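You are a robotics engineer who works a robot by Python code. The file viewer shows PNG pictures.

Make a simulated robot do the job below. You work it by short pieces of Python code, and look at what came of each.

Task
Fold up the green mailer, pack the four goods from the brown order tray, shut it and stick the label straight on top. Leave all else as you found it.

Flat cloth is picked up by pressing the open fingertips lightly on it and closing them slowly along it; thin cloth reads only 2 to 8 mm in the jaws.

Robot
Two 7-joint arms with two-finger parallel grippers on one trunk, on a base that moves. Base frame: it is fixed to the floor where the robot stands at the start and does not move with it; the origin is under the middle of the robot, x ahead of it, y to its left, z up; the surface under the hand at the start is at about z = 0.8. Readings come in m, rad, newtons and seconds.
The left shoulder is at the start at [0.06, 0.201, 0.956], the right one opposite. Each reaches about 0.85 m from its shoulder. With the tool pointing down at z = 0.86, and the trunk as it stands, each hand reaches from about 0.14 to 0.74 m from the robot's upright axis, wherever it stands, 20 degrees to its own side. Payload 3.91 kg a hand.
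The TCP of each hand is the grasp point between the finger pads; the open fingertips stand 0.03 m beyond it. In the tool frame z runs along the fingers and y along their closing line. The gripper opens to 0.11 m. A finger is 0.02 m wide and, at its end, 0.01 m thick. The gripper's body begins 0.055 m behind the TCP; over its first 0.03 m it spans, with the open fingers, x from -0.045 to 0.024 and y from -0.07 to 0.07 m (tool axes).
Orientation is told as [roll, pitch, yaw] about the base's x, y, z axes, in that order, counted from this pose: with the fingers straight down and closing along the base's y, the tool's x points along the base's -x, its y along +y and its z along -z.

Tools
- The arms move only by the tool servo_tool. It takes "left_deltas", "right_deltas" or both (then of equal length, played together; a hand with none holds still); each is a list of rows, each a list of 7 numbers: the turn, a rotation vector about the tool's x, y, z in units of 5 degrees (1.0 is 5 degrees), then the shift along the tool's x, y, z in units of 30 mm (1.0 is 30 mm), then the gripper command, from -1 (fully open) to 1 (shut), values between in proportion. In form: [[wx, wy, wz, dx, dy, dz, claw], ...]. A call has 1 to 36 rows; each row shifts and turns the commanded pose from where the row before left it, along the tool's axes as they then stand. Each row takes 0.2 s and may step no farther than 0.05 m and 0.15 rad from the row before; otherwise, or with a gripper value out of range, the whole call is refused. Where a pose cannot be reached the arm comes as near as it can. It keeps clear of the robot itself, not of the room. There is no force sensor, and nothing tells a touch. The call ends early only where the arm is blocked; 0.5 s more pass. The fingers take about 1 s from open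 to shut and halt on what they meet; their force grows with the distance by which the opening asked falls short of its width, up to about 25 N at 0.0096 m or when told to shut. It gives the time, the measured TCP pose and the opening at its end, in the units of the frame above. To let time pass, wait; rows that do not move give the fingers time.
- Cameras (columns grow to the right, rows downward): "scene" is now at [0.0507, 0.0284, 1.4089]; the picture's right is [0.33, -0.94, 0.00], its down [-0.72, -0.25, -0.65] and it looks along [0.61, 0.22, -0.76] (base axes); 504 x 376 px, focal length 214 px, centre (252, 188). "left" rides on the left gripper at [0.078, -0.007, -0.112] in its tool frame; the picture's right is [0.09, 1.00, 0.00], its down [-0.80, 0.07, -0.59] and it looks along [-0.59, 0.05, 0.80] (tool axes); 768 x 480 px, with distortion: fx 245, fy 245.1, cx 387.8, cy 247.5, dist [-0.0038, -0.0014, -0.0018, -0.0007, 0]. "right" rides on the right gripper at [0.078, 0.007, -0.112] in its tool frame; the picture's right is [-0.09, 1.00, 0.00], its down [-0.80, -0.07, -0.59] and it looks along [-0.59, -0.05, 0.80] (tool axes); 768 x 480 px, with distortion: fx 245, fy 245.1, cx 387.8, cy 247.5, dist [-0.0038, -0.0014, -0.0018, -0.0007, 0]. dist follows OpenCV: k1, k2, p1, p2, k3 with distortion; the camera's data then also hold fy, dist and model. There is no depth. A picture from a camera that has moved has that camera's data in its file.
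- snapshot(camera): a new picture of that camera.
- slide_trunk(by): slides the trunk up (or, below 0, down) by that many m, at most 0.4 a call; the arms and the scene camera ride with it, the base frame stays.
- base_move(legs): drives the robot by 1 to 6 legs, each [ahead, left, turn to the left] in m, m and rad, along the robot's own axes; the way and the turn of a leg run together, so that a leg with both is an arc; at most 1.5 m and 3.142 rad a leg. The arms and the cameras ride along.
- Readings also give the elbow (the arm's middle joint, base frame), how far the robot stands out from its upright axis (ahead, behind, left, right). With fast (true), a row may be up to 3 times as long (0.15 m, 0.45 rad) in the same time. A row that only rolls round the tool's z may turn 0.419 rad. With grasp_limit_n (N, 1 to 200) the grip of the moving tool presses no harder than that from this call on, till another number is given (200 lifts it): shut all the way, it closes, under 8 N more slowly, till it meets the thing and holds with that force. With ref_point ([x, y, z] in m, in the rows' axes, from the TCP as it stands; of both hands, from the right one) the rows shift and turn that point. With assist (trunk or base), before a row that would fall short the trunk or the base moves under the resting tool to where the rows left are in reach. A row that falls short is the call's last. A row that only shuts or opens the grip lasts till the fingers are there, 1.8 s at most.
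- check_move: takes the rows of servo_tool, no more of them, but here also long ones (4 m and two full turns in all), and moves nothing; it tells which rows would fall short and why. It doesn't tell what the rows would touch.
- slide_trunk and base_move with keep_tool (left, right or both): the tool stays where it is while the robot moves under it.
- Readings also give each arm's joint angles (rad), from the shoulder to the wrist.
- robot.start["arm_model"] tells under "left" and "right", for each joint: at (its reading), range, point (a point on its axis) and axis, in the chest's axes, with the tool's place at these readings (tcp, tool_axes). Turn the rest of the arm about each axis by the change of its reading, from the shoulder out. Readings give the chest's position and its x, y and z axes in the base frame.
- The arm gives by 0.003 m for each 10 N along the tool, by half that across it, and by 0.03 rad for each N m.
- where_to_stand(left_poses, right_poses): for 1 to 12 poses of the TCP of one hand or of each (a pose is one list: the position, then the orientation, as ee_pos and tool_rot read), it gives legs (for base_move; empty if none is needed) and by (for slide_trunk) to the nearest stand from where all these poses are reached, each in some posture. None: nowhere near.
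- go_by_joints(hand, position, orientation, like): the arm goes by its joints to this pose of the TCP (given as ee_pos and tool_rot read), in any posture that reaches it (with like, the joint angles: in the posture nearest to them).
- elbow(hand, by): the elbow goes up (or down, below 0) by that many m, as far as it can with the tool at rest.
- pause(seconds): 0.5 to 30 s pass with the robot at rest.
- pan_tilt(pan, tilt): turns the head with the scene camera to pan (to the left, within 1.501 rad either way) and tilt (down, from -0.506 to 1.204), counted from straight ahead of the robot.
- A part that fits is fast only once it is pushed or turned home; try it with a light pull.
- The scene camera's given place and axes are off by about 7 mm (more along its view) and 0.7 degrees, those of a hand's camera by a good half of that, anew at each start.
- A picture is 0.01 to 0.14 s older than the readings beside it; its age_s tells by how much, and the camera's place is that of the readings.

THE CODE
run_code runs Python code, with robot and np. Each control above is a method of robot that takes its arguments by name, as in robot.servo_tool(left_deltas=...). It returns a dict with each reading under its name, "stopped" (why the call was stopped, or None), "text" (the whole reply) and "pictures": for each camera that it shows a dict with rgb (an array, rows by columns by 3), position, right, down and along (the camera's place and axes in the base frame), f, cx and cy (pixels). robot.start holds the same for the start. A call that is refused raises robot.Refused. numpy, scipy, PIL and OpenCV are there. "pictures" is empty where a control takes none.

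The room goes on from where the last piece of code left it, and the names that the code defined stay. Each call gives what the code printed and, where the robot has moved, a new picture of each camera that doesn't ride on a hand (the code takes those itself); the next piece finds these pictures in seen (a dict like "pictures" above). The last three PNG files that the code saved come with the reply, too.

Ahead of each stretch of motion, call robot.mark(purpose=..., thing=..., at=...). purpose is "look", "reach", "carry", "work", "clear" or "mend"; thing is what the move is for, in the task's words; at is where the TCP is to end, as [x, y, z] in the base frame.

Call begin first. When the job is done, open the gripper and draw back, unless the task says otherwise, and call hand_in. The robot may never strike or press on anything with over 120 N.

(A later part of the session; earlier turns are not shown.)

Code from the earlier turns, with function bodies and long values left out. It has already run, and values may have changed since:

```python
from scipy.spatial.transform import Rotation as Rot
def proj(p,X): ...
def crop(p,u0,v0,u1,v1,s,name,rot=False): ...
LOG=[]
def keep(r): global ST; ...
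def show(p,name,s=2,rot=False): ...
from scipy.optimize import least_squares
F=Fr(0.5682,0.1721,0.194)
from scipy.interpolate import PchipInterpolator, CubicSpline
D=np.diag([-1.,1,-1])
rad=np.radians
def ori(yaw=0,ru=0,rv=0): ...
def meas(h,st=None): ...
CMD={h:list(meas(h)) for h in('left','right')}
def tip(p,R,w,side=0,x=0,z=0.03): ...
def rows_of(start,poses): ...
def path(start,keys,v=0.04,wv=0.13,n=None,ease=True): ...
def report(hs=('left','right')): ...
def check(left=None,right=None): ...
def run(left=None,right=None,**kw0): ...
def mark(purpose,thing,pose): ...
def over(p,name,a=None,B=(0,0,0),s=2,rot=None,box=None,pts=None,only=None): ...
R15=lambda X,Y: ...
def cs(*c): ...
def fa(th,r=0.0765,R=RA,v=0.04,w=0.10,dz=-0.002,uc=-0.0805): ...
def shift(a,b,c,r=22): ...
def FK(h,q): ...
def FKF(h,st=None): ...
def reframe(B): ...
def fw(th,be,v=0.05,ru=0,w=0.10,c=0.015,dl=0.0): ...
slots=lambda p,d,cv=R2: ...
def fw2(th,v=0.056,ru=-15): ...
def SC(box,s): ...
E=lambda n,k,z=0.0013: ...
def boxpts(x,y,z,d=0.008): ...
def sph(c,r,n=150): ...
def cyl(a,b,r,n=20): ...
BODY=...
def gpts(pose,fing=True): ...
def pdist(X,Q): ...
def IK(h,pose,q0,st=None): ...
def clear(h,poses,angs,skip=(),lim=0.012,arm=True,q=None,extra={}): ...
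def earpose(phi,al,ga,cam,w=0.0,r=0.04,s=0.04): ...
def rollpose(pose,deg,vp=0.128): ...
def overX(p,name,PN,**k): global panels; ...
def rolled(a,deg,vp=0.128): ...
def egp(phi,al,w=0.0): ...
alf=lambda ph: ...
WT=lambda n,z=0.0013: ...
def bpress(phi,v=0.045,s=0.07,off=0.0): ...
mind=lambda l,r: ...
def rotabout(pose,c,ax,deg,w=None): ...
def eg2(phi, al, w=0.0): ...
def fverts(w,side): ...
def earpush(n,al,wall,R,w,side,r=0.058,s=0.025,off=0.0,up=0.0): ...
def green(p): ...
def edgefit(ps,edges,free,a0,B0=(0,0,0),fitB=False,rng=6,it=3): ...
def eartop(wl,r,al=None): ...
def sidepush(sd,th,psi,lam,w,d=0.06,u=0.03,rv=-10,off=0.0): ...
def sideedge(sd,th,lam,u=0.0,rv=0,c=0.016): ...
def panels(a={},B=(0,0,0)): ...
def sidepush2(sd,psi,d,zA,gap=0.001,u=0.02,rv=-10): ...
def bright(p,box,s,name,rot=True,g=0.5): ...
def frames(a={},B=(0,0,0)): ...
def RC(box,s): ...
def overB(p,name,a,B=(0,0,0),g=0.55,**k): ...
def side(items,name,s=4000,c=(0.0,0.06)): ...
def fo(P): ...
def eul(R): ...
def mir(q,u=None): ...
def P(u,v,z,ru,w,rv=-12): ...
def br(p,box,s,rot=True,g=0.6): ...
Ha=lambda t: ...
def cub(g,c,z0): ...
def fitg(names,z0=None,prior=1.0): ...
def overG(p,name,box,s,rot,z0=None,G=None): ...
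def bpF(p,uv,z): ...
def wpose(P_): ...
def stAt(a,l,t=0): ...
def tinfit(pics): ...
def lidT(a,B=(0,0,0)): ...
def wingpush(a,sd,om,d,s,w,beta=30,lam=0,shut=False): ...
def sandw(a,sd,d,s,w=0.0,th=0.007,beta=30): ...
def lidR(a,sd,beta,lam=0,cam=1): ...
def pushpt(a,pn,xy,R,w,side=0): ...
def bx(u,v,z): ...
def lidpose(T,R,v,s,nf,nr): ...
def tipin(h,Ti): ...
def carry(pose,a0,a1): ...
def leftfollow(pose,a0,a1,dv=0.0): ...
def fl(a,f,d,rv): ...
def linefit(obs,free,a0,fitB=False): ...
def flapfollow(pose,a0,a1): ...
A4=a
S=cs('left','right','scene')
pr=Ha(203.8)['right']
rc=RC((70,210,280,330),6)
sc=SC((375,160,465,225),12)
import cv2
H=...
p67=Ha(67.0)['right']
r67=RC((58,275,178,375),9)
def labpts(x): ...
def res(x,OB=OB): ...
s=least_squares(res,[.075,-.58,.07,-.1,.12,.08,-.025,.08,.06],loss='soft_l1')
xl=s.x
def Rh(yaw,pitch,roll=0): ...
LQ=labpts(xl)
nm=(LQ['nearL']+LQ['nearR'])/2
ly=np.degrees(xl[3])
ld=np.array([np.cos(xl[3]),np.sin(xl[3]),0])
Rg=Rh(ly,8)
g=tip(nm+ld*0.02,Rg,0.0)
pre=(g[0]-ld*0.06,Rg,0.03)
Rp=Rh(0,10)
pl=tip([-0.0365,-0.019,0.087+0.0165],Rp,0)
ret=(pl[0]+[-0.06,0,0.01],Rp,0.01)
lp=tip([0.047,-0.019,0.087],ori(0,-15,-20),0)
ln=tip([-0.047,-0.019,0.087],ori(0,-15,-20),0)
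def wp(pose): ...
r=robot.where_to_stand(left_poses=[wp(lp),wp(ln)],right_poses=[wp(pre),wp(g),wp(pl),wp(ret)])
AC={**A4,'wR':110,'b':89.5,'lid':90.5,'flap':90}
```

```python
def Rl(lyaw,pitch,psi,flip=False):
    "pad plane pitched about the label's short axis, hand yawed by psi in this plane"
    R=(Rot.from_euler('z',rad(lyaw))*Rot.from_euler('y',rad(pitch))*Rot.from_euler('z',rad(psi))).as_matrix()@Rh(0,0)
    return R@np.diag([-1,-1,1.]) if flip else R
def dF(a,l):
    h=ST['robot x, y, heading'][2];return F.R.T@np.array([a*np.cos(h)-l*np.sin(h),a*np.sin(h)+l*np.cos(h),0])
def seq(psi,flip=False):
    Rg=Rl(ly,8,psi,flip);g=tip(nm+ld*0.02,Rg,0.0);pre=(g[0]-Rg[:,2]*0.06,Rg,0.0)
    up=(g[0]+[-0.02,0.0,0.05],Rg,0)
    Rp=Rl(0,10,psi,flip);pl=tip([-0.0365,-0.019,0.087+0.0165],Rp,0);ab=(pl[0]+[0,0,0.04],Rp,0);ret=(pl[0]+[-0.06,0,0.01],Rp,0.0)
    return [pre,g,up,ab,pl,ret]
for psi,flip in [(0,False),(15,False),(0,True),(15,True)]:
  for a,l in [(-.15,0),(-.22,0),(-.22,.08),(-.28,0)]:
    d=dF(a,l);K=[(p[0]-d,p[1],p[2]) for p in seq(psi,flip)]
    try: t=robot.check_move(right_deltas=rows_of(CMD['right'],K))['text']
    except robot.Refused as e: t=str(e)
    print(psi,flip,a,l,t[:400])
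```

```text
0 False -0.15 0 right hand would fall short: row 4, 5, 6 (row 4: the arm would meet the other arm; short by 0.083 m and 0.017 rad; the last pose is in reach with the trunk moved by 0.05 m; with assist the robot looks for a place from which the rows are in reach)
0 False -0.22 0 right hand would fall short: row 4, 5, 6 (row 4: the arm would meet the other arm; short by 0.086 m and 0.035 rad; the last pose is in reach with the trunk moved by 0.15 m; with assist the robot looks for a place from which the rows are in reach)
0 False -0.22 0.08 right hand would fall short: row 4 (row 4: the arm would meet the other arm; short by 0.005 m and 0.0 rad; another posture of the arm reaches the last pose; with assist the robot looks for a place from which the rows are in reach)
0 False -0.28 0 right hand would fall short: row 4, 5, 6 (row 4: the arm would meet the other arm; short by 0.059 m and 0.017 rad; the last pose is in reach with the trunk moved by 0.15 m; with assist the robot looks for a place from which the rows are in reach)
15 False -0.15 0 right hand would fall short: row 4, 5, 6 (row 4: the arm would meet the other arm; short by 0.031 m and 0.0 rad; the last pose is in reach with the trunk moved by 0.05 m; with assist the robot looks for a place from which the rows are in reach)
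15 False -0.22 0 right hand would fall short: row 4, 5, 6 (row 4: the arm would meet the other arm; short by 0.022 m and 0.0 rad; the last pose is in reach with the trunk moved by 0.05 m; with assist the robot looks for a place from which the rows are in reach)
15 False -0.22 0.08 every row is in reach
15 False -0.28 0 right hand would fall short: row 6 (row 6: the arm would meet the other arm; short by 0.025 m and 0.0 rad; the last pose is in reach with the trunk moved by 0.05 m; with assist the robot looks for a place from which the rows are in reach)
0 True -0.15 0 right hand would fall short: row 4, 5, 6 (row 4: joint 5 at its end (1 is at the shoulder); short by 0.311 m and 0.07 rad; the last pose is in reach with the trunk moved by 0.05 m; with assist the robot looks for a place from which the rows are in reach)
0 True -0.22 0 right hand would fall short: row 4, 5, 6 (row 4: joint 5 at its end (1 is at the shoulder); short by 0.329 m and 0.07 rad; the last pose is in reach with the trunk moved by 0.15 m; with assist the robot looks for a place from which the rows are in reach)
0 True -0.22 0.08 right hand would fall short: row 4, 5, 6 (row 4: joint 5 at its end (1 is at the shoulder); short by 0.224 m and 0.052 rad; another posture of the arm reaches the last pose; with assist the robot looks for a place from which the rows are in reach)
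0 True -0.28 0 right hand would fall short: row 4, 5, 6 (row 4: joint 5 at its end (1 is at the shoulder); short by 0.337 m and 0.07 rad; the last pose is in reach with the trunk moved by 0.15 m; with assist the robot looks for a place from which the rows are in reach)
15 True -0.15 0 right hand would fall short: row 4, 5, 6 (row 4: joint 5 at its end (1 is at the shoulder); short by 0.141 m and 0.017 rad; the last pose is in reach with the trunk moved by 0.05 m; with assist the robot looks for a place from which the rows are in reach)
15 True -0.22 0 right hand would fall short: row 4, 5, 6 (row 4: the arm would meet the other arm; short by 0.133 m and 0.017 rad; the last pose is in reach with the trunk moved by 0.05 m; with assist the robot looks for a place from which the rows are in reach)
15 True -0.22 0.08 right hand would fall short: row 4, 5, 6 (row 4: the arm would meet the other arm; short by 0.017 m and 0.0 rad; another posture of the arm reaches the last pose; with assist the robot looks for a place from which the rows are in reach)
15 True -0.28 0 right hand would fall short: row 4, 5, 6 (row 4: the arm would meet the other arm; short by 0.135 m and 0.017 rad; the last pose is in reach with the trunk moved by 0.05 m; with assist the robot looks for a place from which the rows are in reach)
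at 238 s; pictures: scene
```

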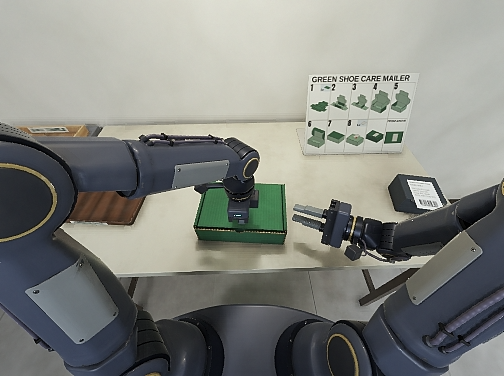

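```python
def IK3(h,pose,q0,q3,st):
    C=np.array(st['chest axes']).T;c=np.array(st['chest position']);pt=C.T@(F.w(pose[0])-c);Rt=C.T@F.R@pose[1]
    def r(q):
        p,R,_=FK(h,q);return np.r_[(p-pt)*1000,Rot.from_matrix(R@Rt.T).as_rotvec()*200,(q[2]-q3)*100]
    s=least_squares(r,q0,max_nfev=60);pts=F.l(FK(h,s.x)[2]@C.T+c)
    return s.x,np.linalg.norm(s.fun[:6]),pts
for psi in (0,15,22):
  for a,l,t in [(-.2,0,0),(-.2,.08,0),(-.2,.14,0)]:
    st=stAt(a,l,t);K=seq(psi);print('psi',psi,'stand',a,l,t)
    for q3 in (-1.0,-.5,0,.5,1.0):
        q,e,pts=IK3('right',K[4],np.array([-.7,.6,q3,2.0,3.0,1.0,-1.5]),q3,st);print('   ',q.round(2),round(e,1),'elbow',pts[3].round(2))
    q,e,pts=IK('right',K[1],np.array([.3,.7,-.5,1.6,2.4,1,-1.2]),st);print('  g',q.round(2),round(e,1))
```

```text
psi 0 stand -0.2 0 0
    [-1.35  1.28 -1.    1.92  3.92  0.57 -1.38] 0.0 elbow [-0.5   0.01  0.35]
    [-1.    0.99 -0.5   1.92  3.98  0.92 -1.86] 0.0 elbow [-0.41 -0.09  0.41]
    [-0.6   0.9  -0.    1.92  3.9   1.18 -2.15] 0.0 elbow [-0.34 -0.18  0.4 ]
    [-0.2   0.99  0.5   1.92  3.76  1.41 -2.43] 0.0 elbow [-0.28 -0.25  0.35]
    [ 1.8  -2.49  1.    1.92  5.43 -0.78 -1.79] 0.0 elbow [-0.52  0.03 -0.03]
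  g [ 0.41  0.75 -0.44  1.57  2.44  0.92 -1.14] 0.0
psi 0 stand -0.2 0.08 0
    [-1.19  1.16 -1.    2.07  3.61  0.75 -1.23] 0.0 elbow [-0.46  0.05  0.38]
    [-0.82  0.86 -0.5   2.07  3.71  0.99 -1.75] 0.0 elbow [-0.39 -0.07  0.43]
    [-0.41  0.78  0.    2.07  3.69  1.17 -2.08] 0.0 elbow [-0.34 -0.16  0.41]
    [ 0.01  0.86  0.5   2.07  3.62  1.34 -2.39] 0.0 elbow [-0.3  -0.24  0.36]
    [ 0.37  1.16  1.    2.07  3.44  1.52 -2.82] 0.0 elbow [-0.27 -0.31  0.24]
  g [ 0.55  0.83 -0.46  1.3   2.26  0.91 -0.9 ] 0.0
psi 0 stand -0.2 0.14 0
    [-1.03  1.05 -1.    2.14  3.41  0.89 -1.19] 0.0 elbow [-0.42  0.07  0.4 ]
    [-0.66  0.77 -0.5   2.14  3.5   1.03 -1.71] 0.0 elbow [-0.38 -0.06  0.43]
    [-0.24  0.7   0.    2.14  3.52  1.14 -2.04] 0.0 elbow [-0.35 -0.15  0.42]
    [ 0.18  0.77  0.5   2.14  3.49  1.25 -2.35] 0.0 elbow [-0.33 -0.23  0.37]
    [ 0.55  1.05  1.    2.14  3.4   1.38 -2.78] 0.0 elbow [-0.31 -0.31  0.26]
  g [ 0.65  0.93 -0.5   1.05  2.15  0.91 -0.69] 0.0
psi 15 stand -0.2 0 0
    [-1.22  1.2  -1.    2.02  3.33  0.82 -1.  ] 0.0 elbow [-0.46 -0.02  0.37]
    [-0.86  0.9  -0.5   2.02  3.45  0.94 -1.59] 0.0 elbow [-0.39 -0.13  0.42]
    [-0.45  0.82  0.    2.02  3.48  1.05 -1.98] 0.0 elbow [-0.34 -0.22  0.41]
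    [-0.04  0.9   0.5   2.02  3.46  1.16 -2.34] 0.0 elbow [-0.29 -0.31  0.36]
    [ 0.32  1.2   1.    2.02  3.36  1.29 -2.82] 0.0 elbow [-0.25 -0.38  0.24]
  g [ 0.51  0.81 -0.48  1.38  2.06  1.09 -0.83] 0.0
psi 15 stand -0.2 0.08 0
    [-1.02  1.06 -1.    2.13  3.11  1.   -1.02] 0.0 elbow [-0.42  0.01  0.4 ]
    [-0.65  0.78 -0.5   2.13  3.19  1.01 -1.54] 0.0 elbow [-0.38 -0.11  0.43]
    [-0.23  0.7  -0.    2.13  3.23  1.03 -1.91] 0.0 elbow [-0.35 -0.21  0.41]
    [ 0.19  0.78  0.5   2.13  3.27  1.06 -2.27] 0.0 elbow [-0.32 -0.29  0.37]
    [ 0.56  1.06  1.    2.13  3.29  1.12 -2.76] 0.0 elbow [-0.3  -0.37  0.26]
  g [ 0.64  0.94 -0.54  1.05  1.99  1.15 -0.59] 0.0
psi 15 stand -0.2 0.14 0
    [-0.84  0.95 -1.    2.16  2.93  1.1  -1.04] 0.0 elbow [-0.39  0.02  0.41]
    [-0.47  0.69 -0.5   2.16  2.97  1.03 -1.5 ] 0.0 elbow [-0.37 -0.1   0.43]
    [-0.05  0.63  0.    2.16  3.03  0.98 -1.84] 0.0 elbow [-0.36 -0.19  0.42]
    [ 0.37  0.69  0.5   2.16  3.09  0.96 -2.18] 0.0 elbow [-0.36 -0.27  0.37]
    [ 0.74  0.95  1.    2.16  3.2   0.96 -2.68] 0.0 elbow [-0.35 -0.35  0.28]
  g [ 0.76  1.08 -0.6   0.7   1.97  1.17 -0.37] 0.0
psi 22 stand -0.2 0 0
    [-1.14  1.16 -1.    2.04  3.12  0.95 -0.92] 0.0 elbow [-0.44 -0.03  0.38]
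    [-0.78  0.87 -0.5   2.04  3.2   0.96 -1.48] 0.0 elbow [-0.38 -0.15  0.42]
    [-0.37  0.79  0.    2.04  3.25  0.99 -1.88] 0.0 elbow [-0.33 -0.25  0.41]
    [ 0.04  0.87  0.5   2.04  3.28  1.04 -2.28] 0.0 elbow [-0.3  -0.33  0.36]
    [ 0.41  1.16  1.    2.04  3.29  1.1  -2.79] 0.0 elbow [-0.27 -0.4   0.24]
  g [ 0.54  0.87 -0.52  1.26  1.95  1.2  -0.7 ] 0.0
psi 22 stand -0.2 0.08 0
    [-0.93  1.02 -1.    2.12  2.91  1.11 -0.96] 0.0 elbow [-0.4  -0.01  0.4 ]
    [-0.56  0.75 -0.5   2.12  2.94  1.02 -1.44] 0.0 elbow [-0.37 -0.14  0.43]
    [-0.14  0.68 -0.    2.12  2.99  0.96 -1.8 ] 0.0 elbow [-0.35 -0.23  0.41]
    [ 0.27  0.75  0.5   2.12  3.07  0.93 -2.17] 0.0 elbow [-0.33 -0.31  0.37]
    [ 0.64  1.02  1.    2.12  3.19  0.93 -2.7 ] 0.0 elbow [-0.32 -0.39  0.26]
  g [ 0.69  1.01 -0.58  0.89  1.93  1.27 -0.46] 0.0
psi 22 stand -0.2 0.14 0
    [-0.75  0.93 -1.    2.14  2.73  1.19 -0.99] 0.0 elbow [-0.37 -0.    0.41]
    [-0.38  0.67 -0.5   2.14  2.73  1.03 -1.39] 0.0 elbow [-0.37 -0.12  0.43]
    [ 0.03  0.61  0.    2.14  2.77  0.93 -1.7 ] 0.0 elbow [-0.37 -0.21  0.41]
    [ 0.45  0.67  0.5   2.14  2.86  0.84 -2.04] 0.0 elbow [-0.37 -0.28  0.37]
    [ 0.82  0.93  1.    2.14  3.06  0.76 -2.58] 0.0 elbow [-0.37 -0.36  0.28]
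  g [ 0.85  1.2  -0.65  0.41  1.95  1.27 -0.2 ] 0.0
at 238 s; pictures: none, as the robot has not moved
```

```python
def FKF(h,q,st):
    C=np.array(st['chest axes']).T;c=np.array(st['chest position']);p,R,pts=FK(h,q)
    return (F.l(C@p+c),F.R.T@C@R,0.03),F.l(pts@C.T+c)
st=stAt(-.18,0)
q0=np.array(ST['right_joint angles']);print(q0)
K=seq(0,True)
q=np.array([.35,.7,-.3,1.7,-.7,-1,-1.2])
for n,p in zip(['pre','g','up','ab','pl','ret'],K):
    q,e,pts=IK('right',p,q,st);print(n,p[0].round(3),q.round(2),round(e,1),'elbow',pts[3].round(2),'wrist',pts[5].round(2))
for pitch,back,z in [(25,.10,.17),(30,.10,.18),(35,.12,.18),(25,.12,.2)]:
    Bp=(np.r_[(nm-ld*back)[:2],z],Rl(ly-8,pitch,0,True),.03)
    qB,e,pts=IK('right',Bp,np.array([.35,.7,-.3,1.7,-.5,-.5,-1.2]),st);print('B',pitch,Bp[0].round(3),qB.round(2),round(e,1))
    for s_ in np.linspace(0,1,7):
        p,pts=FKF('right',q0+(qB-q0)*s_,st);G=np.vstack(list(gpts(p).values()))
        print('    ',p[0].round(3),p[1][:,2].round(2),'min z',G[:,2].min().round(3),'max u',G[:,0].max().round(3))
```

```text
[ 0.002  0.33  -0.557  2.375  1.403  1.332 -0.948]
pre [-0.055 -0.556  0.085] [ 0.53  0.59 -0.38  1.83 -0.78 -1.03 -1.25] 0.0 elbow [-0.37 -0.43  0.39] wrist [-0.26 -0.53  0.11]
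g [ 0.004 -0.563  0.077] [ 0.53  0.69 -0.31  1.63 -0.74 -0.91 -1.23] 0.0 elbow [-0.34 -0.44  0.36] wrist [-0.2  -0.54  0.11]
up [-0.016 -0.563  0.127] [ 0.54  0.54 -0.27  1.7  -0.81 -0.84 -1.19] 0.0 elbow [-0.38 -0.43  0.4 ] wrist [-0.22 -0.54  0.16]
ab [-0.066 -0.019  0.149] [-0.59  0.78  0.09  1.97  0.83 -1.2  -2.26] 0.0 elbow [-0.34 -0.2   0.43] wrist [-0.27 -0.02  0.18]
pl [-0.066 -0.019  0.109] [-0.58  0.89  0.07  1.98  0.77 -1.25 -2.16] 0.0 elbow [-0.32 -0.18  0.4 ] wrist [-0.27 -0.02  0.14]
ret [-0.126 -0.019  0.119] [-0.67  0.83  0.11  2.13  0.87 -1.37 -2.12] 0.0 elbow [-0.35 -0.18  0.42] wrist [-0.33 -0.02  0.15]
B 25 [-0.086 -0.552  0.17 ] [ 0.47  0.19 -0.24  1.88 -0.98 -0.32 -1.  ] 0.0
     [-0.243 -0.181  0.131] [ 0.39  0.91 -0.15] min z 0.065 max u -0.214
     [-0.266 -0.218  0.065] [ 0.2   0.83 -0.51] min z 0.027 max u -0.225
     [-0.265 -0.295  0.015] [ 0.13  0.56 -0.82] min z -0.025 max u -0.227
     [-0.236 -0.394  0.001] [ 0.22  0.19 -0.96] min z -0.034 max u -0.198
     [-0.185 -0.484  0.031] [ 0.43 -0.13 -0.9 ] min z -0.007 max u -0.154
     [-0.129 -0.541  0.095] [ 0.67 -0.29 -0.68] min z 0.055 max u -0.092
     [-0.086 -0.552  0.17 ] [ 0.87 -0.24 -0.42] min z 0.13 max u -0.047
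B 30 [-0.086 -0.552  0.18 ] [ 0.37  0.16 -0.31  1.82 -1.48 -0.21 -0.49] 0.0
     [-0.243 -0.181  0.131] [ 0.39  0.91 -0.15] min z 0.065 max u -0.214
     [-0.277 -0.218  0.063] [ 0.13  0.83 -0.54] min z 0.025 max u -0.231
     [-0.28  -0.306  0.014] [ 0.03  0.52 -0.85] min z -0.025 max u -0.228
     [-0.246 -0.414  0.006] [ 0.14  0.11 -0.98] min z -0.027 max u -0.204
     [-0.187 -0.505  0.046] [ 0.38 -0.22 -0.9 ] min z 0.007 max u -0.157
     [-0.126 -0.552  0.115] [ 0.65 -0.34 -0.68] min z 0.075 max u -0.089
     [-0.086 -0.552  0.18 ] [ 0.84 -0.23 -0.5 ] min z 0.143 max u -0.046
B 35 [-0.106 -0.55   0.18 ] [-0.03  0.14 -0.76  1.83 -1.96 -0.26  0.01] 0.0
     [-0.243 -0.181  0.131] [ 0.39  0.91 -0.15] min z 0.065 max u -0.214
     [-0.289 -0.224  0.057] [ 0.07  0.81 -0.59] min z 0.017 max u -0.239
     [-0.297 -0.329  0.009] [-0.03  0.41 -0.91] min z -0.03 max u -0.23
     [-0.257 -0.45   0.014] [ 0.1  -0.07 -0.99] min z -0.018 max u -0.215
     [-0.191 -0.535  0.069] [ 0.39 -0.37 -0.85] min z 0.029 max u -0.163
     [-0.131 -0.562  0.138] [ 0.66 -0.39 -0.64] min z 0.098 max u -0.095
     [-0.106 -0.55   0.18 ] [ 0.79 -0.21 -0.57] min z 0.142 max u -0.065
B 25 [-0.106 -0.55   0.2  ] [ 0.44  0.08 -0.26  1.9  -1.21 -0.28 -0.78] 0.0
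     [-0.243 -0.181  0.131] [ 0.39  0.91 -0.15] min z 0.065 max u -0.214
     [-0.272 -0.218  0.067] [ 0.17  0.84 -0.52] min z 0.029 max u -0.23
     [-0.275 -0.299  0.02 ] [ 0.1   0.55 -0.83] min z -0.019 max u -0.234
     [-0.246 -0.401  0.012] [ 0.21  0.16 -0.97] min z -0.022 max u -0.207
     [-0.195 -0.492  0.051] [ 0.43 -0.17 -0.89] min z 0.013 max u -0.165
     [-0.142 -0.545  0.123] [ 0.68 -0.32 -0.66] min z 0.083 max u -0.105
     [-0.106 -0.55   0.2  ] [ 0.87 -0.24 -0.42] min z 0.16 max u -0.067
at 238 s; pictures: none, as the robot has not moved
```

```python
hv=tip([0.05,0.02,0.16],ori(-90,-10,-15),0.0)
Lp=path(CMD['left'],[(CMD['left'][0]+[0.004,0,0.03],ori(-90,-2,-3),0.0),hv],v=0.03)
check(Lp,None)
q,e,pts=IK('left',hv,np.array(ST['left_joint angles']),stAt(-.18,0));print(q.round(2),e)
mark('clear','lid of the green mailer',hv)
run(Lp,None)
S2=cs('left','right','scene')
over(S2['right'],'a.png',AC,None,3,(200,100,520,340),None,['lid','f','sR']) if False else crop(S2['right'],190,60,450,300,4,'a.png',True)
show(S2['left'],'b.png',1.5,True)
```

```text
7 rows every row is in reach
[-0.38  0.89 -0.12  0.81 -0.14  1.25 -1.3 ] 0.0015410154028057015
t 240.2
left tcp [0.0438 0.0252 0.1869] err mm [ 1.6  0.1 -1.6] rot err [ 0.2   0.33 -0.48] w 0.0000/0.0000 q [-0.632, 0.396, -0.206, 1.642, -0.211, 0.963, -1.089]
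right tcp [-0.0613 -0.1714  0.1293] err mm [0.3 0.  0.6] rot err [-0.04 -0.02 -0.59] w 0.0226/0.0230 q [0.002, 0.328, -0.557, 2.377, 1.403, 1.332, -0.948]
left cam tcp err [ 5.   1.5 -3. ]
right cam tcp err [-1.1  2.7  0.1]
at 240 s; pictures: scene, a.png, b.png
```

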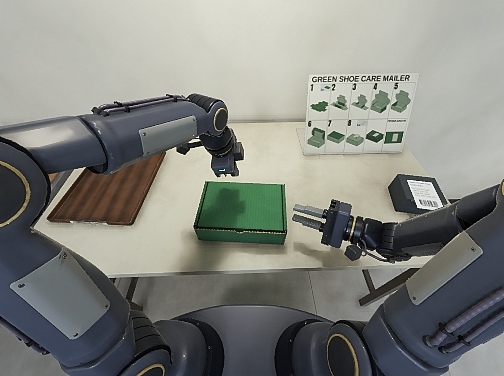

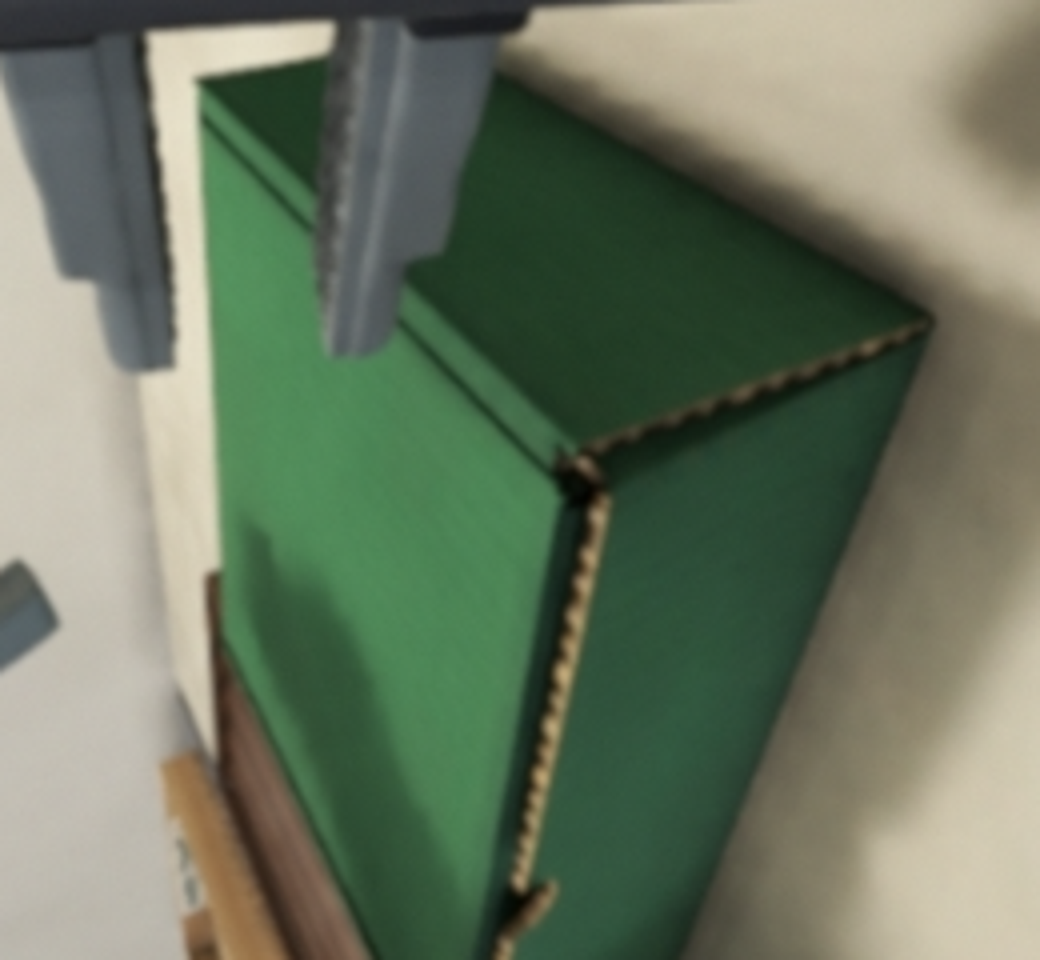

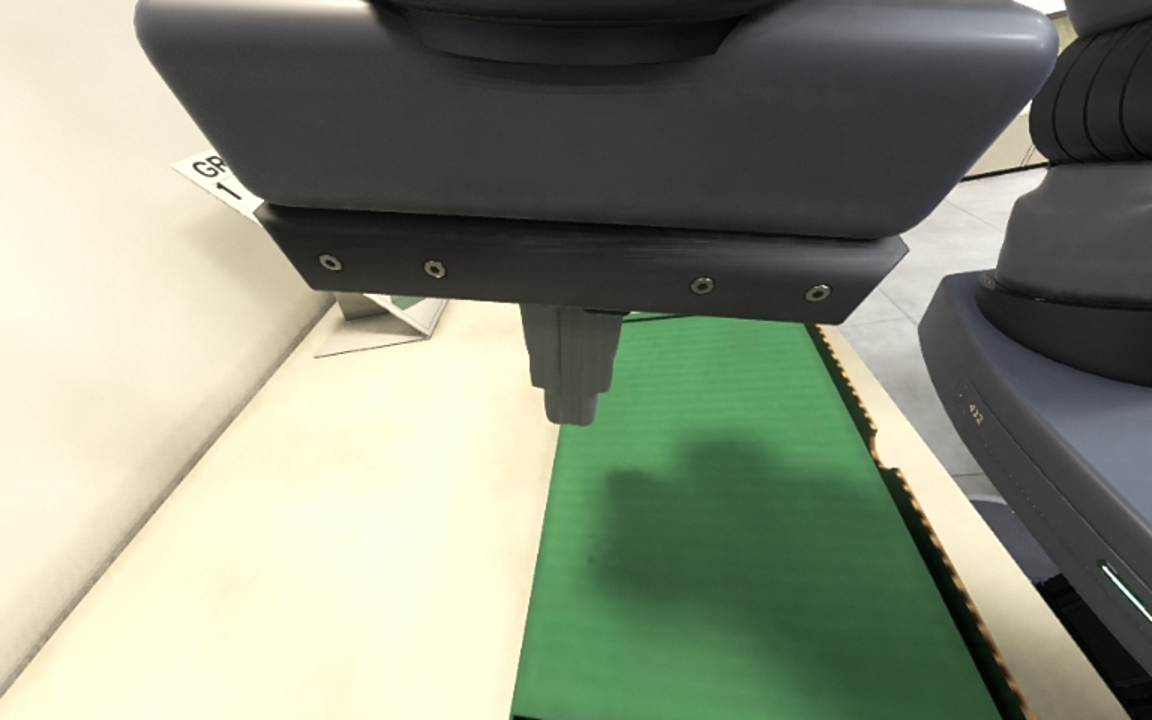

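```python
q0=np.array(ST['right_joint angles']);st=stAt(-.18,0);d=dF(-.18,0)
K=seq(0,True)
def jpath(qs,n,st):
    t=np.r_[0,np.cumsum([np.abs(b-a).max() for a,b in zip(qs,qs[1:])])];f=PchipInterpolator(t,np.array(qs))
    return [FKF('right',f(x),st)[0] for x in np.linspace(0,t[-1],n+1)[1:]],[f(x) for x in np.linspace(0,t[-1],n+1)[1:]]
Bp=(np.r_[(nm-ld*0.10)[:2],0.15],Rl(ly,18,0,True),.03)
qB,e,_=IK('right',Bp,np.array([.35,.7,-.3,1.7,-.5,-.5,-1.2]),st);print(qB.round(2),e)
for q3 in (-.5,-.2,0.0):
  for q5 in (0.5,0,-.5):
    qa=np.array([0.15,-0.05,(q3-.55)/2,2.05,(q5+1.4)/2-.2,.65,-1.0]);qv=np.array([0.35,-0.05,q3,1.8,q5,0,-1.1])
    X,Q=jpath([q0,qa,qv,qB],20,st)
    KK=[(p[0]-d,p[1],p[2]) for p in X+K]
    Lh=[(hv[0]-d,hv[1],0)]*len(KK)
    t=robot.check_move(right_deltas=rows_of(CMD['right'],KK),left_deltas=rows_of(CMD['left'],Lh))['text']
    print(q3,q5,t[:260])
for p,q in zip(X,Q):
    G=np.vstack(list(gpts(p).values()));print('    ',p[0].round(3),p[1][:,2].round(2),'min z',G[:,2].min().round(3),q.round(2))
```

```text
[ 0.52  0.28 -0.32  1.89 -1.07 -0.66 -1.02] 0.0009099807372993785
-0.5 0.5 every row is in reach
-0.5 0 every row is in reach
-0.5 -0.5 every row is in reach
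-0.2 0.5 every row is in reach
-0.2 0 every row is in reach
-0.2 -0.5 every row is in reach
0.0 0.5 every row is in reach
0.0 0 every row is in reach
0.0 -0.5 every row is in reach
     [-0.25  -0.186  0.134] [ 0.32  0.92 -0.21] min z 0.074 [ 0.01  0.26 -0.53  2.34  1.27  1.27 -0.95]
     [-0.254 -0.195  0.133] [ 0.28  0.91 -0.3 ] min z 0.082 [ 0.02  0.2  -0.51  2.31  1.15  1.21 -0.95]
     [-0.255 -0.209  0.131] [ 0.25  0.88 -0.4 ] min z 0.088 [ 0.03  0.14 -0.48  2.28  1.02  1.14 -0.96]
     [-0.252 -0.228  0.128] [ 0.25  0.82 -0.51] min z 0.09 [ 0.05  0.09 -0.45  2.24  0.89  1.07 -0.96]
     [-0.245 -0.251  0.125] [ 0.28  0.74 -0.61] min z 0.086 [ 0.07  0.04 -0.42  2.2   0.76  0.99 -0.97]
     [-0.235 -0.277  0.125] [ 0.31  0.64 -0.7 ] min z 0.085 [ 0.09  0.   -0.38  2.17  0.63  0.91 -0.97]
     [-0.221 -0.305  0.127] [ 0.37  0.53 -0.77] min z 0.088 [ 0.11 -0.03 -0.35  2.13  0.51  0.83 -0.98]
     [-0.205 -0.335  0.132] [ 0.43  0.4  -0.81] min z 0.096 [ 0.13 -0.04 -0.31  2.09  0.38  0.74 -0.99]
     [-0.187 -0.364  0.142] [ 0.49  0.27 -0.83] min z 0.109 [ 0.15 -0.05 -0.27  2.05  0.25  0.65 -1.  ]
     [-0.163 -0.391  0.159] [ 0.57  0.14 -0.81] min z 0.126 [ 0.18 -0.05 -0.23  2.    0.12  0.55 -1.01]
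     [-0.135 -0.416  0.189] [ 0.66  0.03 -0.75] min z 0.152 [ 0.21 -0.05 -0.17  1.95 -0.01  0.45 -1.03]
     [-0.107 -0.436  0.228] [ 0.76 -0.07 -0.64] min z 0.19 [ 0.25 -0.05 -0.1   1.89 -0.14  0.34 -1.06]
     [-0.085 -0.452  0.27 ] [ 0.84 -0.15 -0.51] min z 0.232 [ 0.28 -0.05 -0.05  1.84 -0.27  0.22 -1.08]
     [-0.07  -0.465  0.307] [ 0.9  -0.19 -0.38] min z 0.26 [ 0.32 -0.05 -0.01  1.81 -0.4   0.1  -1.1 ]
     [-0.065 -0.477  0.33 ] [ 0.94 -0.22 -0.27] min z 0.274 [ 0.36 -0.05 -0.    1.8  -0.52 -0.02 -1.1 ]
     [-0.06  -0.491  0.333] [ 0.96 -0.22 -0.19] min z 0.272 [ 0.39 -0.03 -0.02  1.8  -0.63 -0.14 -1.1 ]
     [-0.056 -0.508  0.313] [ 0.96 -0.21 -0.17] min z 0.251 [ 0.42  0.03 -0.06  1.81 -0.75 -0.27 -1.08]
     [-0.055 -0.525  0.272] [ 0.96 -0.19 -0.18] min z 0.212 [ 0.46  0.1  -0.13  1.83 -0.86 -0.39 -1.07]
     [-0.063 -0.541  0.216] [ 0.96 -0.16 -0.23] min z 0.16 [ 0.49  0.19 -0.22  1.85 -0.96 -0.53 -1.04]
     [-0.086 -0.552  0.15 ] [ 0.94 -0.12 -0.31] min z 0.1 [ 0.52  0.28 -0.32  1.89 -1.07 -0.66 -1.02]
at 240 s; pictures: scene
```

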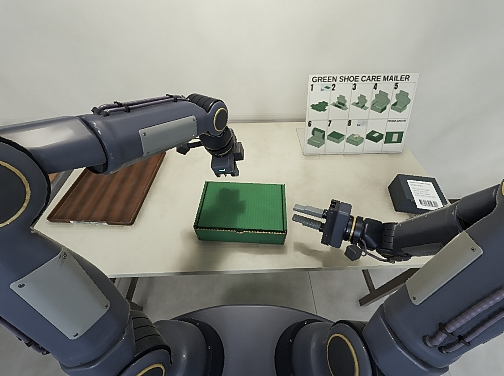

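```python
best=[]
for q3 in (-.5,-.35):
 for q2,q4 in [(0.05,1.85),(0.1,1.75),(0.0,1.95),(0.15,1.7)]:
  for q5 in (0,-.5):
    qa=np.array([0.12,-0.02,(q3-.55)/2,2.05,(q5+1.4)/2,.65,-1.0]);qv=np.array([0.3,q2,q3,q4,q5,0,-1.05])
    X,Q=jpath([q0,qa,qv,qB],20,st);Pp=np.array([p[0] for p in X])
    mz=min(np.vstack(list(gpts(p).values()))[:,2].min() for p in X)
    KK=[(p[0]-d,p[1],p[2]) for p in X+K];Lh=[(hv[0]-d,hv[1],0)]*len(KK)
    t=robot.check_move(right_deltas=rows_of(CMD['right'],KK),left_deltas=rows_of(CMD['left'],Lh))['text']
    print(q3,q2,q4,q5,'len',np.linalg.norm(np.diff(Pp,axis=0),axis=1).sum().round(3),'z',Pp[:,2].min().round(3),Pp[:,2].max().round(3),'umax',Pp[:,0].max().round(3),'minz',mz.round(3),t[:120])
```

```text
-0.5 0.05 1.85 0 len 0.614 z 0.131 0.208 umax -0.086 minz 0.076 every row is in reach
-0.5 0.05 1.85 -0.5 len 0.598 z 0.118 0.2 umax -0.086 minz 0.072 every row is in reach
-0.5 0.1 1.75 0 len 0.652 z 0.131 0.224 umax -0.086 minz 0.076 every row is in reach
-0.5 0.1 1.75 -0.5 len 0.636 z 0.116 0.216 umax -0.086 minz 0.072 every row is in reach
-0.5 0.0 1.95 0 len 0.611 z 0.131 0.209 umax -0.086 minz 0.077 every row is in reach
-0.5 0.0 1.95 -0.5 len 0.578 z 0.117 0.191 umax -0.086 minz 0.072 every row is in reach
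-0.5 0.15 1.7 0 len 0.659 z 0.132 0.222 umax -0.082 minz 0.077 every row is in reach
-0.5 0.15 1.7 -0.5 len 0.643 z 0.115 0.215 umax -0.086 minz 0.072 every row is in reach
-0.35 0.05 1.85 0 len 0.533 z 0.133 0.222 umax -0.085 minz 0.078 every row is in reach
-0.35 0.05 1.85 -0.5 len 0.519 z 0.124 0.216 umax -0.085 minz 0.073 every row is in reach
-0.35 0.1 1.75 0 len 0.579 z 0.133 0.238 umax -0.075 minz 0.077 every row is in reach
-0.35 0.1 1.75 -0.5 len 0.565 z 0.122 0.233 umax -0.077 minz 0.073 every row is in reach
-0.35 0.0 1.95 0 len 0.529 z 0.133 0.223 umax -0.086 minz 0.078 every row is in reach
-0.35 0.0 1.95 -0.5 len 0.497 z 0.127 0.206 umax -0.086 minz 0.073 every row is in reach
-0.35 0.15 1.7 0 len 0.589 z 0.133 0.235 umax -0.065 minz 0.078 every row is in reach
-0.35 0.15 1.7 -0.5 len 0.574 z 0.121 0.23 umax -0.068 minz 0.073 every row is in reach
at 240 s; pictures: scene
```

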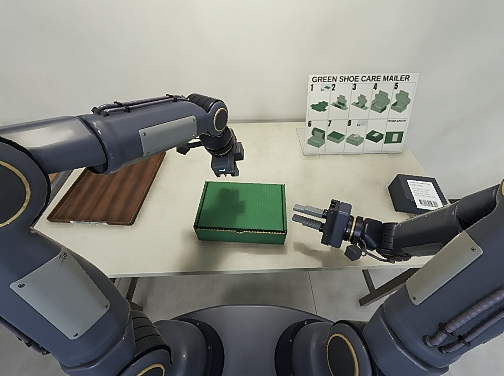

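```python
robot.mark(purpose='reach',thing='label',at=[float(a) for a in F.w(CMD['right'][0]+d)])
r=keep(robot.base_move(legs=[[-0.18,0,0]],keep_tool='left'));print(r['stopped'],r['robot x, y, heading'],r['time'])
report()
```

```text
None [-0.079, 0.0487, 0.158] 244.4
left tcp [0.0458 0.0233 0.1853] err mm [ 3.6 -1.7 -3.2] rot err [ 0.32  0.21 -0.52] w 0.0000/0.0000 q [-0.401, 0.901, -0.176, 0.798, -0.094, 1.26, -1.321]
right tcp [-0.2392 -0.1809  0.1296] err mm [-177.6   -9.5    0.9] rot err [-0.04 -0.02 -0.59] w 0.0226/0.0230 q [0.003, 0.328, -0.557, 2.377, 1.403, 1.332, -0.949]
at 244 s; pictures: scene
```

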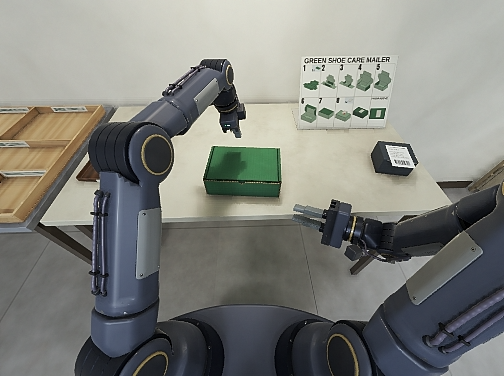

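```python
prev=LOG[-2];mo=meas('right',prev);mn=meas('right');dR=mn[1]@mo[1].T
print(np.degrees(Rot.from_matrix(dR).as_rotvec()).round(2))
CMD['right']=[CMD['right'][0]+(mn[0]-mo[0]),dR@CMD['right'][1],CMD['right'][2]]
ml=meas('left');CMD['left']=[ml[0],ml[1],CMD['left'][2]]
S3=cs('left','scene')
crop(S3['scene'],360,132,430,187,16,'a.png')
q0=np.array(ST['right_joint angles'])
qB,e,_=IK('right',Bp,np.array([.35,.7,-.3,1.7,-.5,-.5,-1.2]),ST)
qa=np.array([0.12,-0.02,-.45,2.05,.45,.65,-1.0]);qv=np.array([0.3,0,-.35,1.95,-.5,0,-1.05])
X,Q=jpath([q0,qa,qv,qB],7,ST);X[-1]=Bp
Rp_=path(CMD['right'],X,v=0.045,wv=0.135)
print(len(Rp_),min(np.vstack(list(gpts(p).values()))[:,2].min() for p in Rp_))
print(robot.check_move(right_deltas=rows_of(CMD['right'],Rp_+K))['text'])
for p in Rp_:print(p[0].round(3),p[1][:,2].round(2))
```

```text
[0. 0. 0.]
left cam tcp err [ 1.4  0.6 -0.7]
29 0.0669443446425179
every row is in reach
[-0.238 -0.188  0.129] [ 0.37  0.91 -0.19]
[-0.236 -0.196  0.128] [ 0.37  0.9  -0.24]
[-0.234 -0.205  0.128] [ 0.36  0.88 -0.3 ]
[-0.231 -0.216  0.128] [ 0.36  0.86 -0.35]
[-0.228 -0.229  0.127] [ 0.36  0.84 -0.41]
[-0.225 -0.243  0.127] [ 0.37  0.8  -0.47]
[-0.22  -0.26   0.127] [ 0.39  0.75 -0.53]
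[-0.215 -0.28   0.128] [ 0.41  0.69 -0.6 ]
[-0.209 -0.302  0.128] [ 0.44  0.62 -0.65]
[-0.204 -0.325  0.128] [ 0.47  0.54 -0.7 ]
[-0.199 -0.348  0.128] [ 0.49  0.46 -0.74]
[-0.194 -0.372  0.128] [ 0.5   0.37 -0.78]
[-0.19  -0.397  0.128] [ 0.52  0.27 -0.81]
[-0.186 -0.42   0.128] [ 0.55  0.17 -0.82]
[-0.181 -0.442  0.129] [ 0.56  0.08 -0.82]
[-0.176 -0.464  0.133] [ 0.58 -0.01 -0.81]
[-0.172 -0.483  0.14 ] [ 0.6  -0.09 -0.79]
[-0.166 -0.501  0.147] [ 0.63 -0.17 -0.76]
[-0.161 -0.519  0.157] [ 0.66 -0.23 -0.72]
[-0.155 -0.534  0.17 ] [ 0.69 -0.29 -0.67]
[-0.148 -0.547  0.181] [ 0.72 -0.33 -0.61]
[-0.141 -0.556  0.189] [ 0.75 -0.36 -0.55]
[-0.132 -0.565  0.196] [ 0.79 -0.36 -0.5 ]
[-0.124 -0.571  0.202] [ 0.82 -0.36 -0.44]
[-0.115 -0.573  0.204] [ 0.85 -0.35 -0.39]
[-0.107 -0.571  0.199] [ 0.89 -0.29 -0.36]
[-0.1   -0.567  0.186] [ 0.91 -0.23 -0.34]
[-0.092 -0.56   0.169] [ 0.93 -0.17 -0.32]
[-0.086 -0.552  0.15 ] [ 0.94 -0.12 -0.31]
at 244 s; pictures: scene, a.png
```

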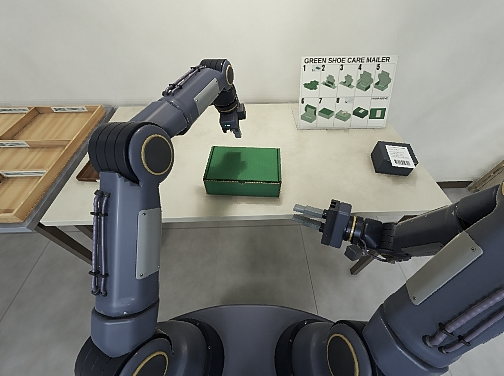

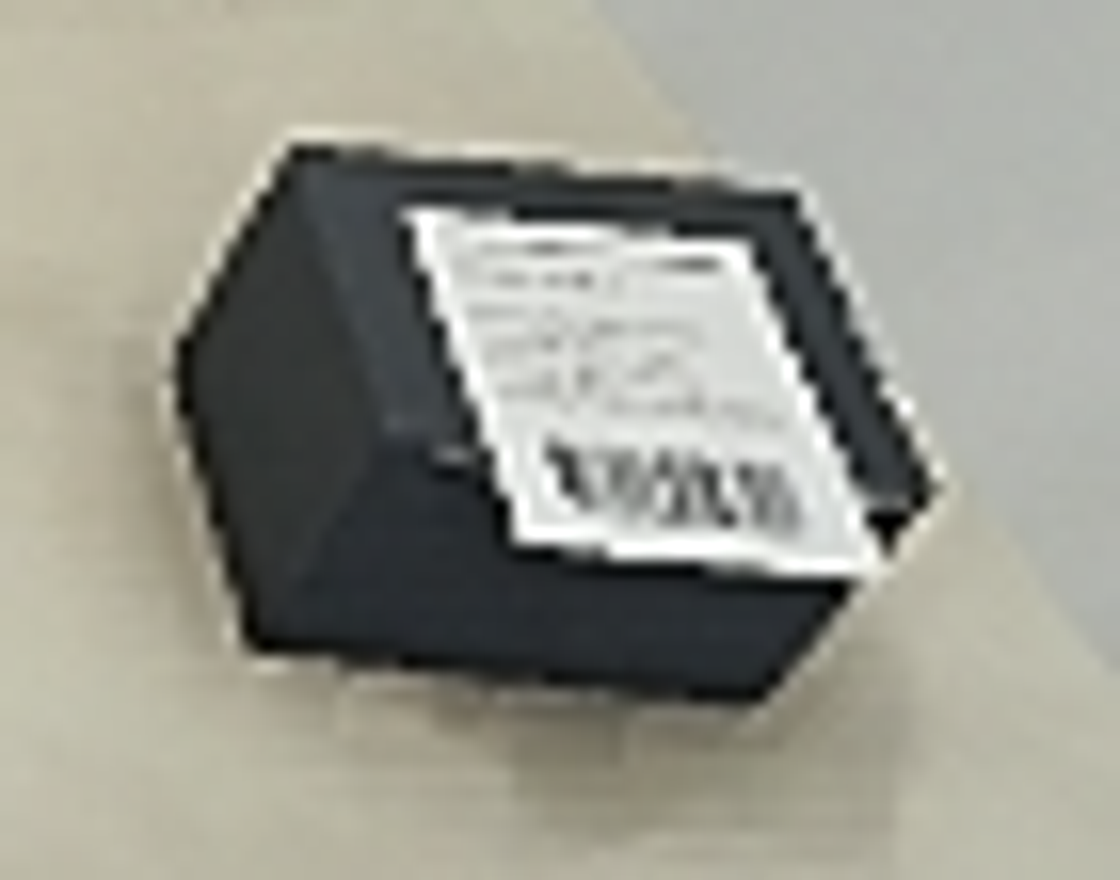

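```python
mark('reach','label',Bp)
run(None,Rp_)
S4=cs('left','right','scene')
LQ=labpts(xl)
over(S4['right'],'a.png',None,s=1.6,rot=False,pts=list(LQ.values()))
over(S4['left'],'b.png',AC,s=1.6,only=['lid','f'])
```

```text
t 250.7
left tcp [0.0455 0.0229 0.1858] err mm [-0.4 -0.5  0.5] rot err [0. 0. 0.] w 0.0000/0.0000 q [-0.401, 0.899, -0.178, 0.801, -0.094, 1.258, -1.319]
right tcp [-0.0909 -0.5539  0.1507] err mm [-5.2 -1.7  0.7] rot err [-0.12 -0.06 -0.63] w 0.0298/0.0300 q [0.234, 0.311, -0.684, 1.908, -1.059, -0.759, -0.942]
left cam tcp err [ 1.6 -0.2 -0.9]
right cam tcp err [-6.4 -1.4 -0.4]
at 251 s; pictures: scene, a.png, b.png
```

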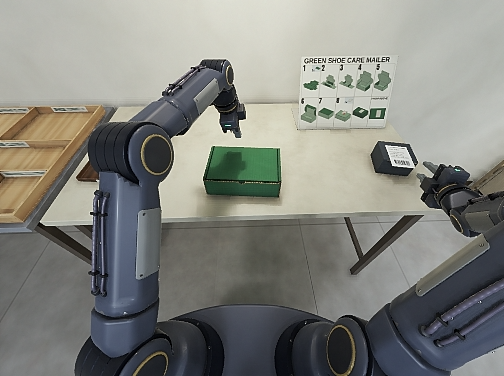

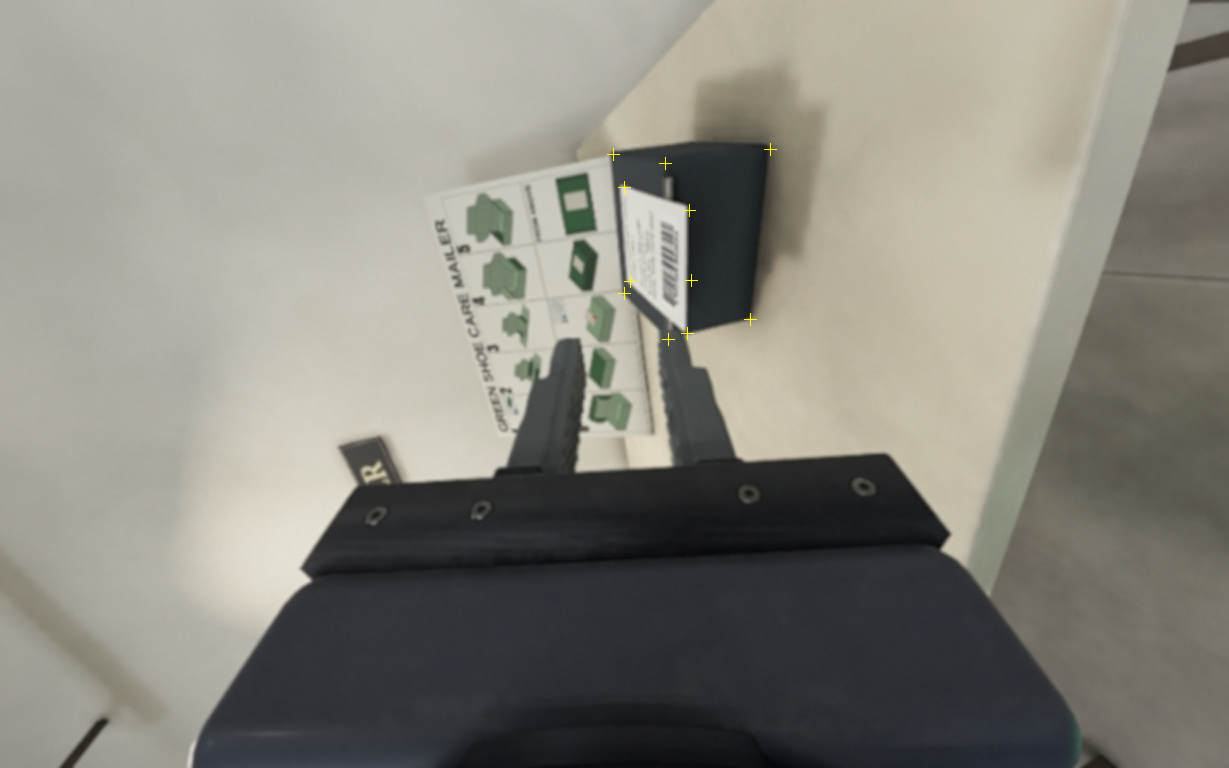

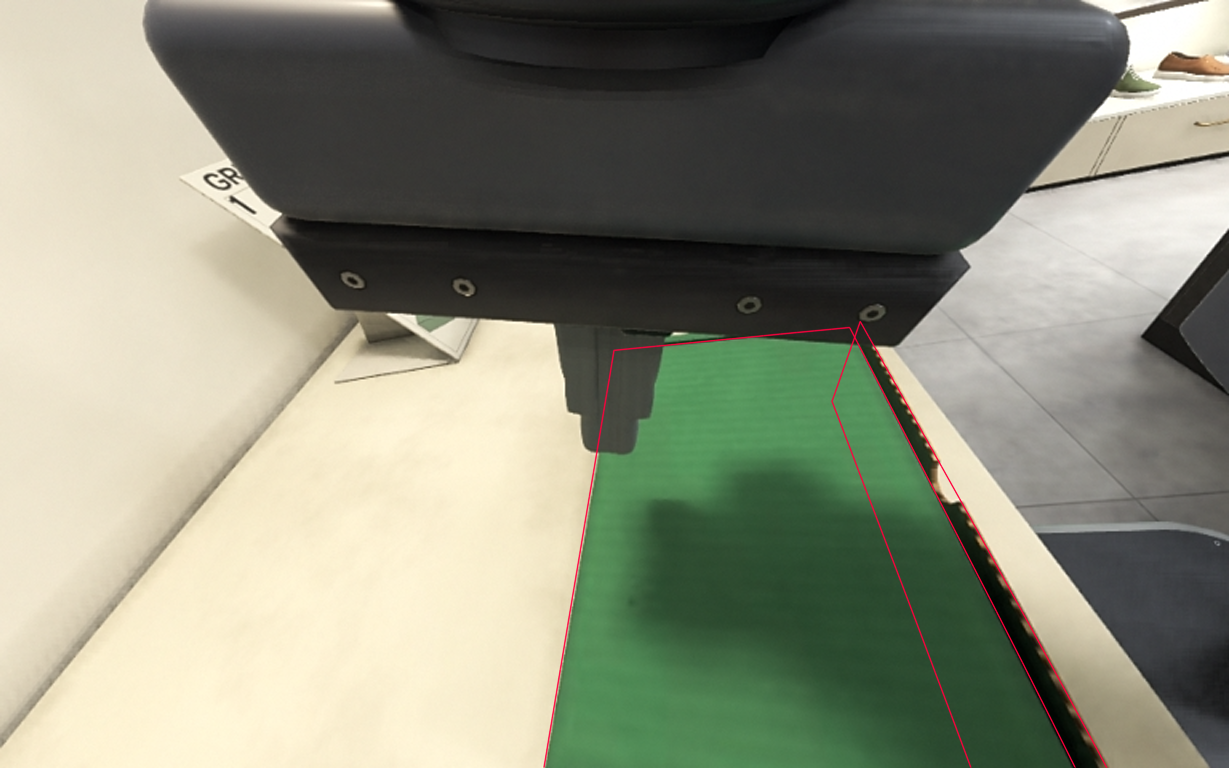

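```python
m=meas('right');CMD['right']=[m[0],m[1],0.03]
bx4=(370,80,500,220);crop(S4['right'],*bx4,8,'a.png')
crop(S4['right'],335,105,380,150,20,'b.png')
```

```text
at 251 s; pictures: a.png, b.png
```

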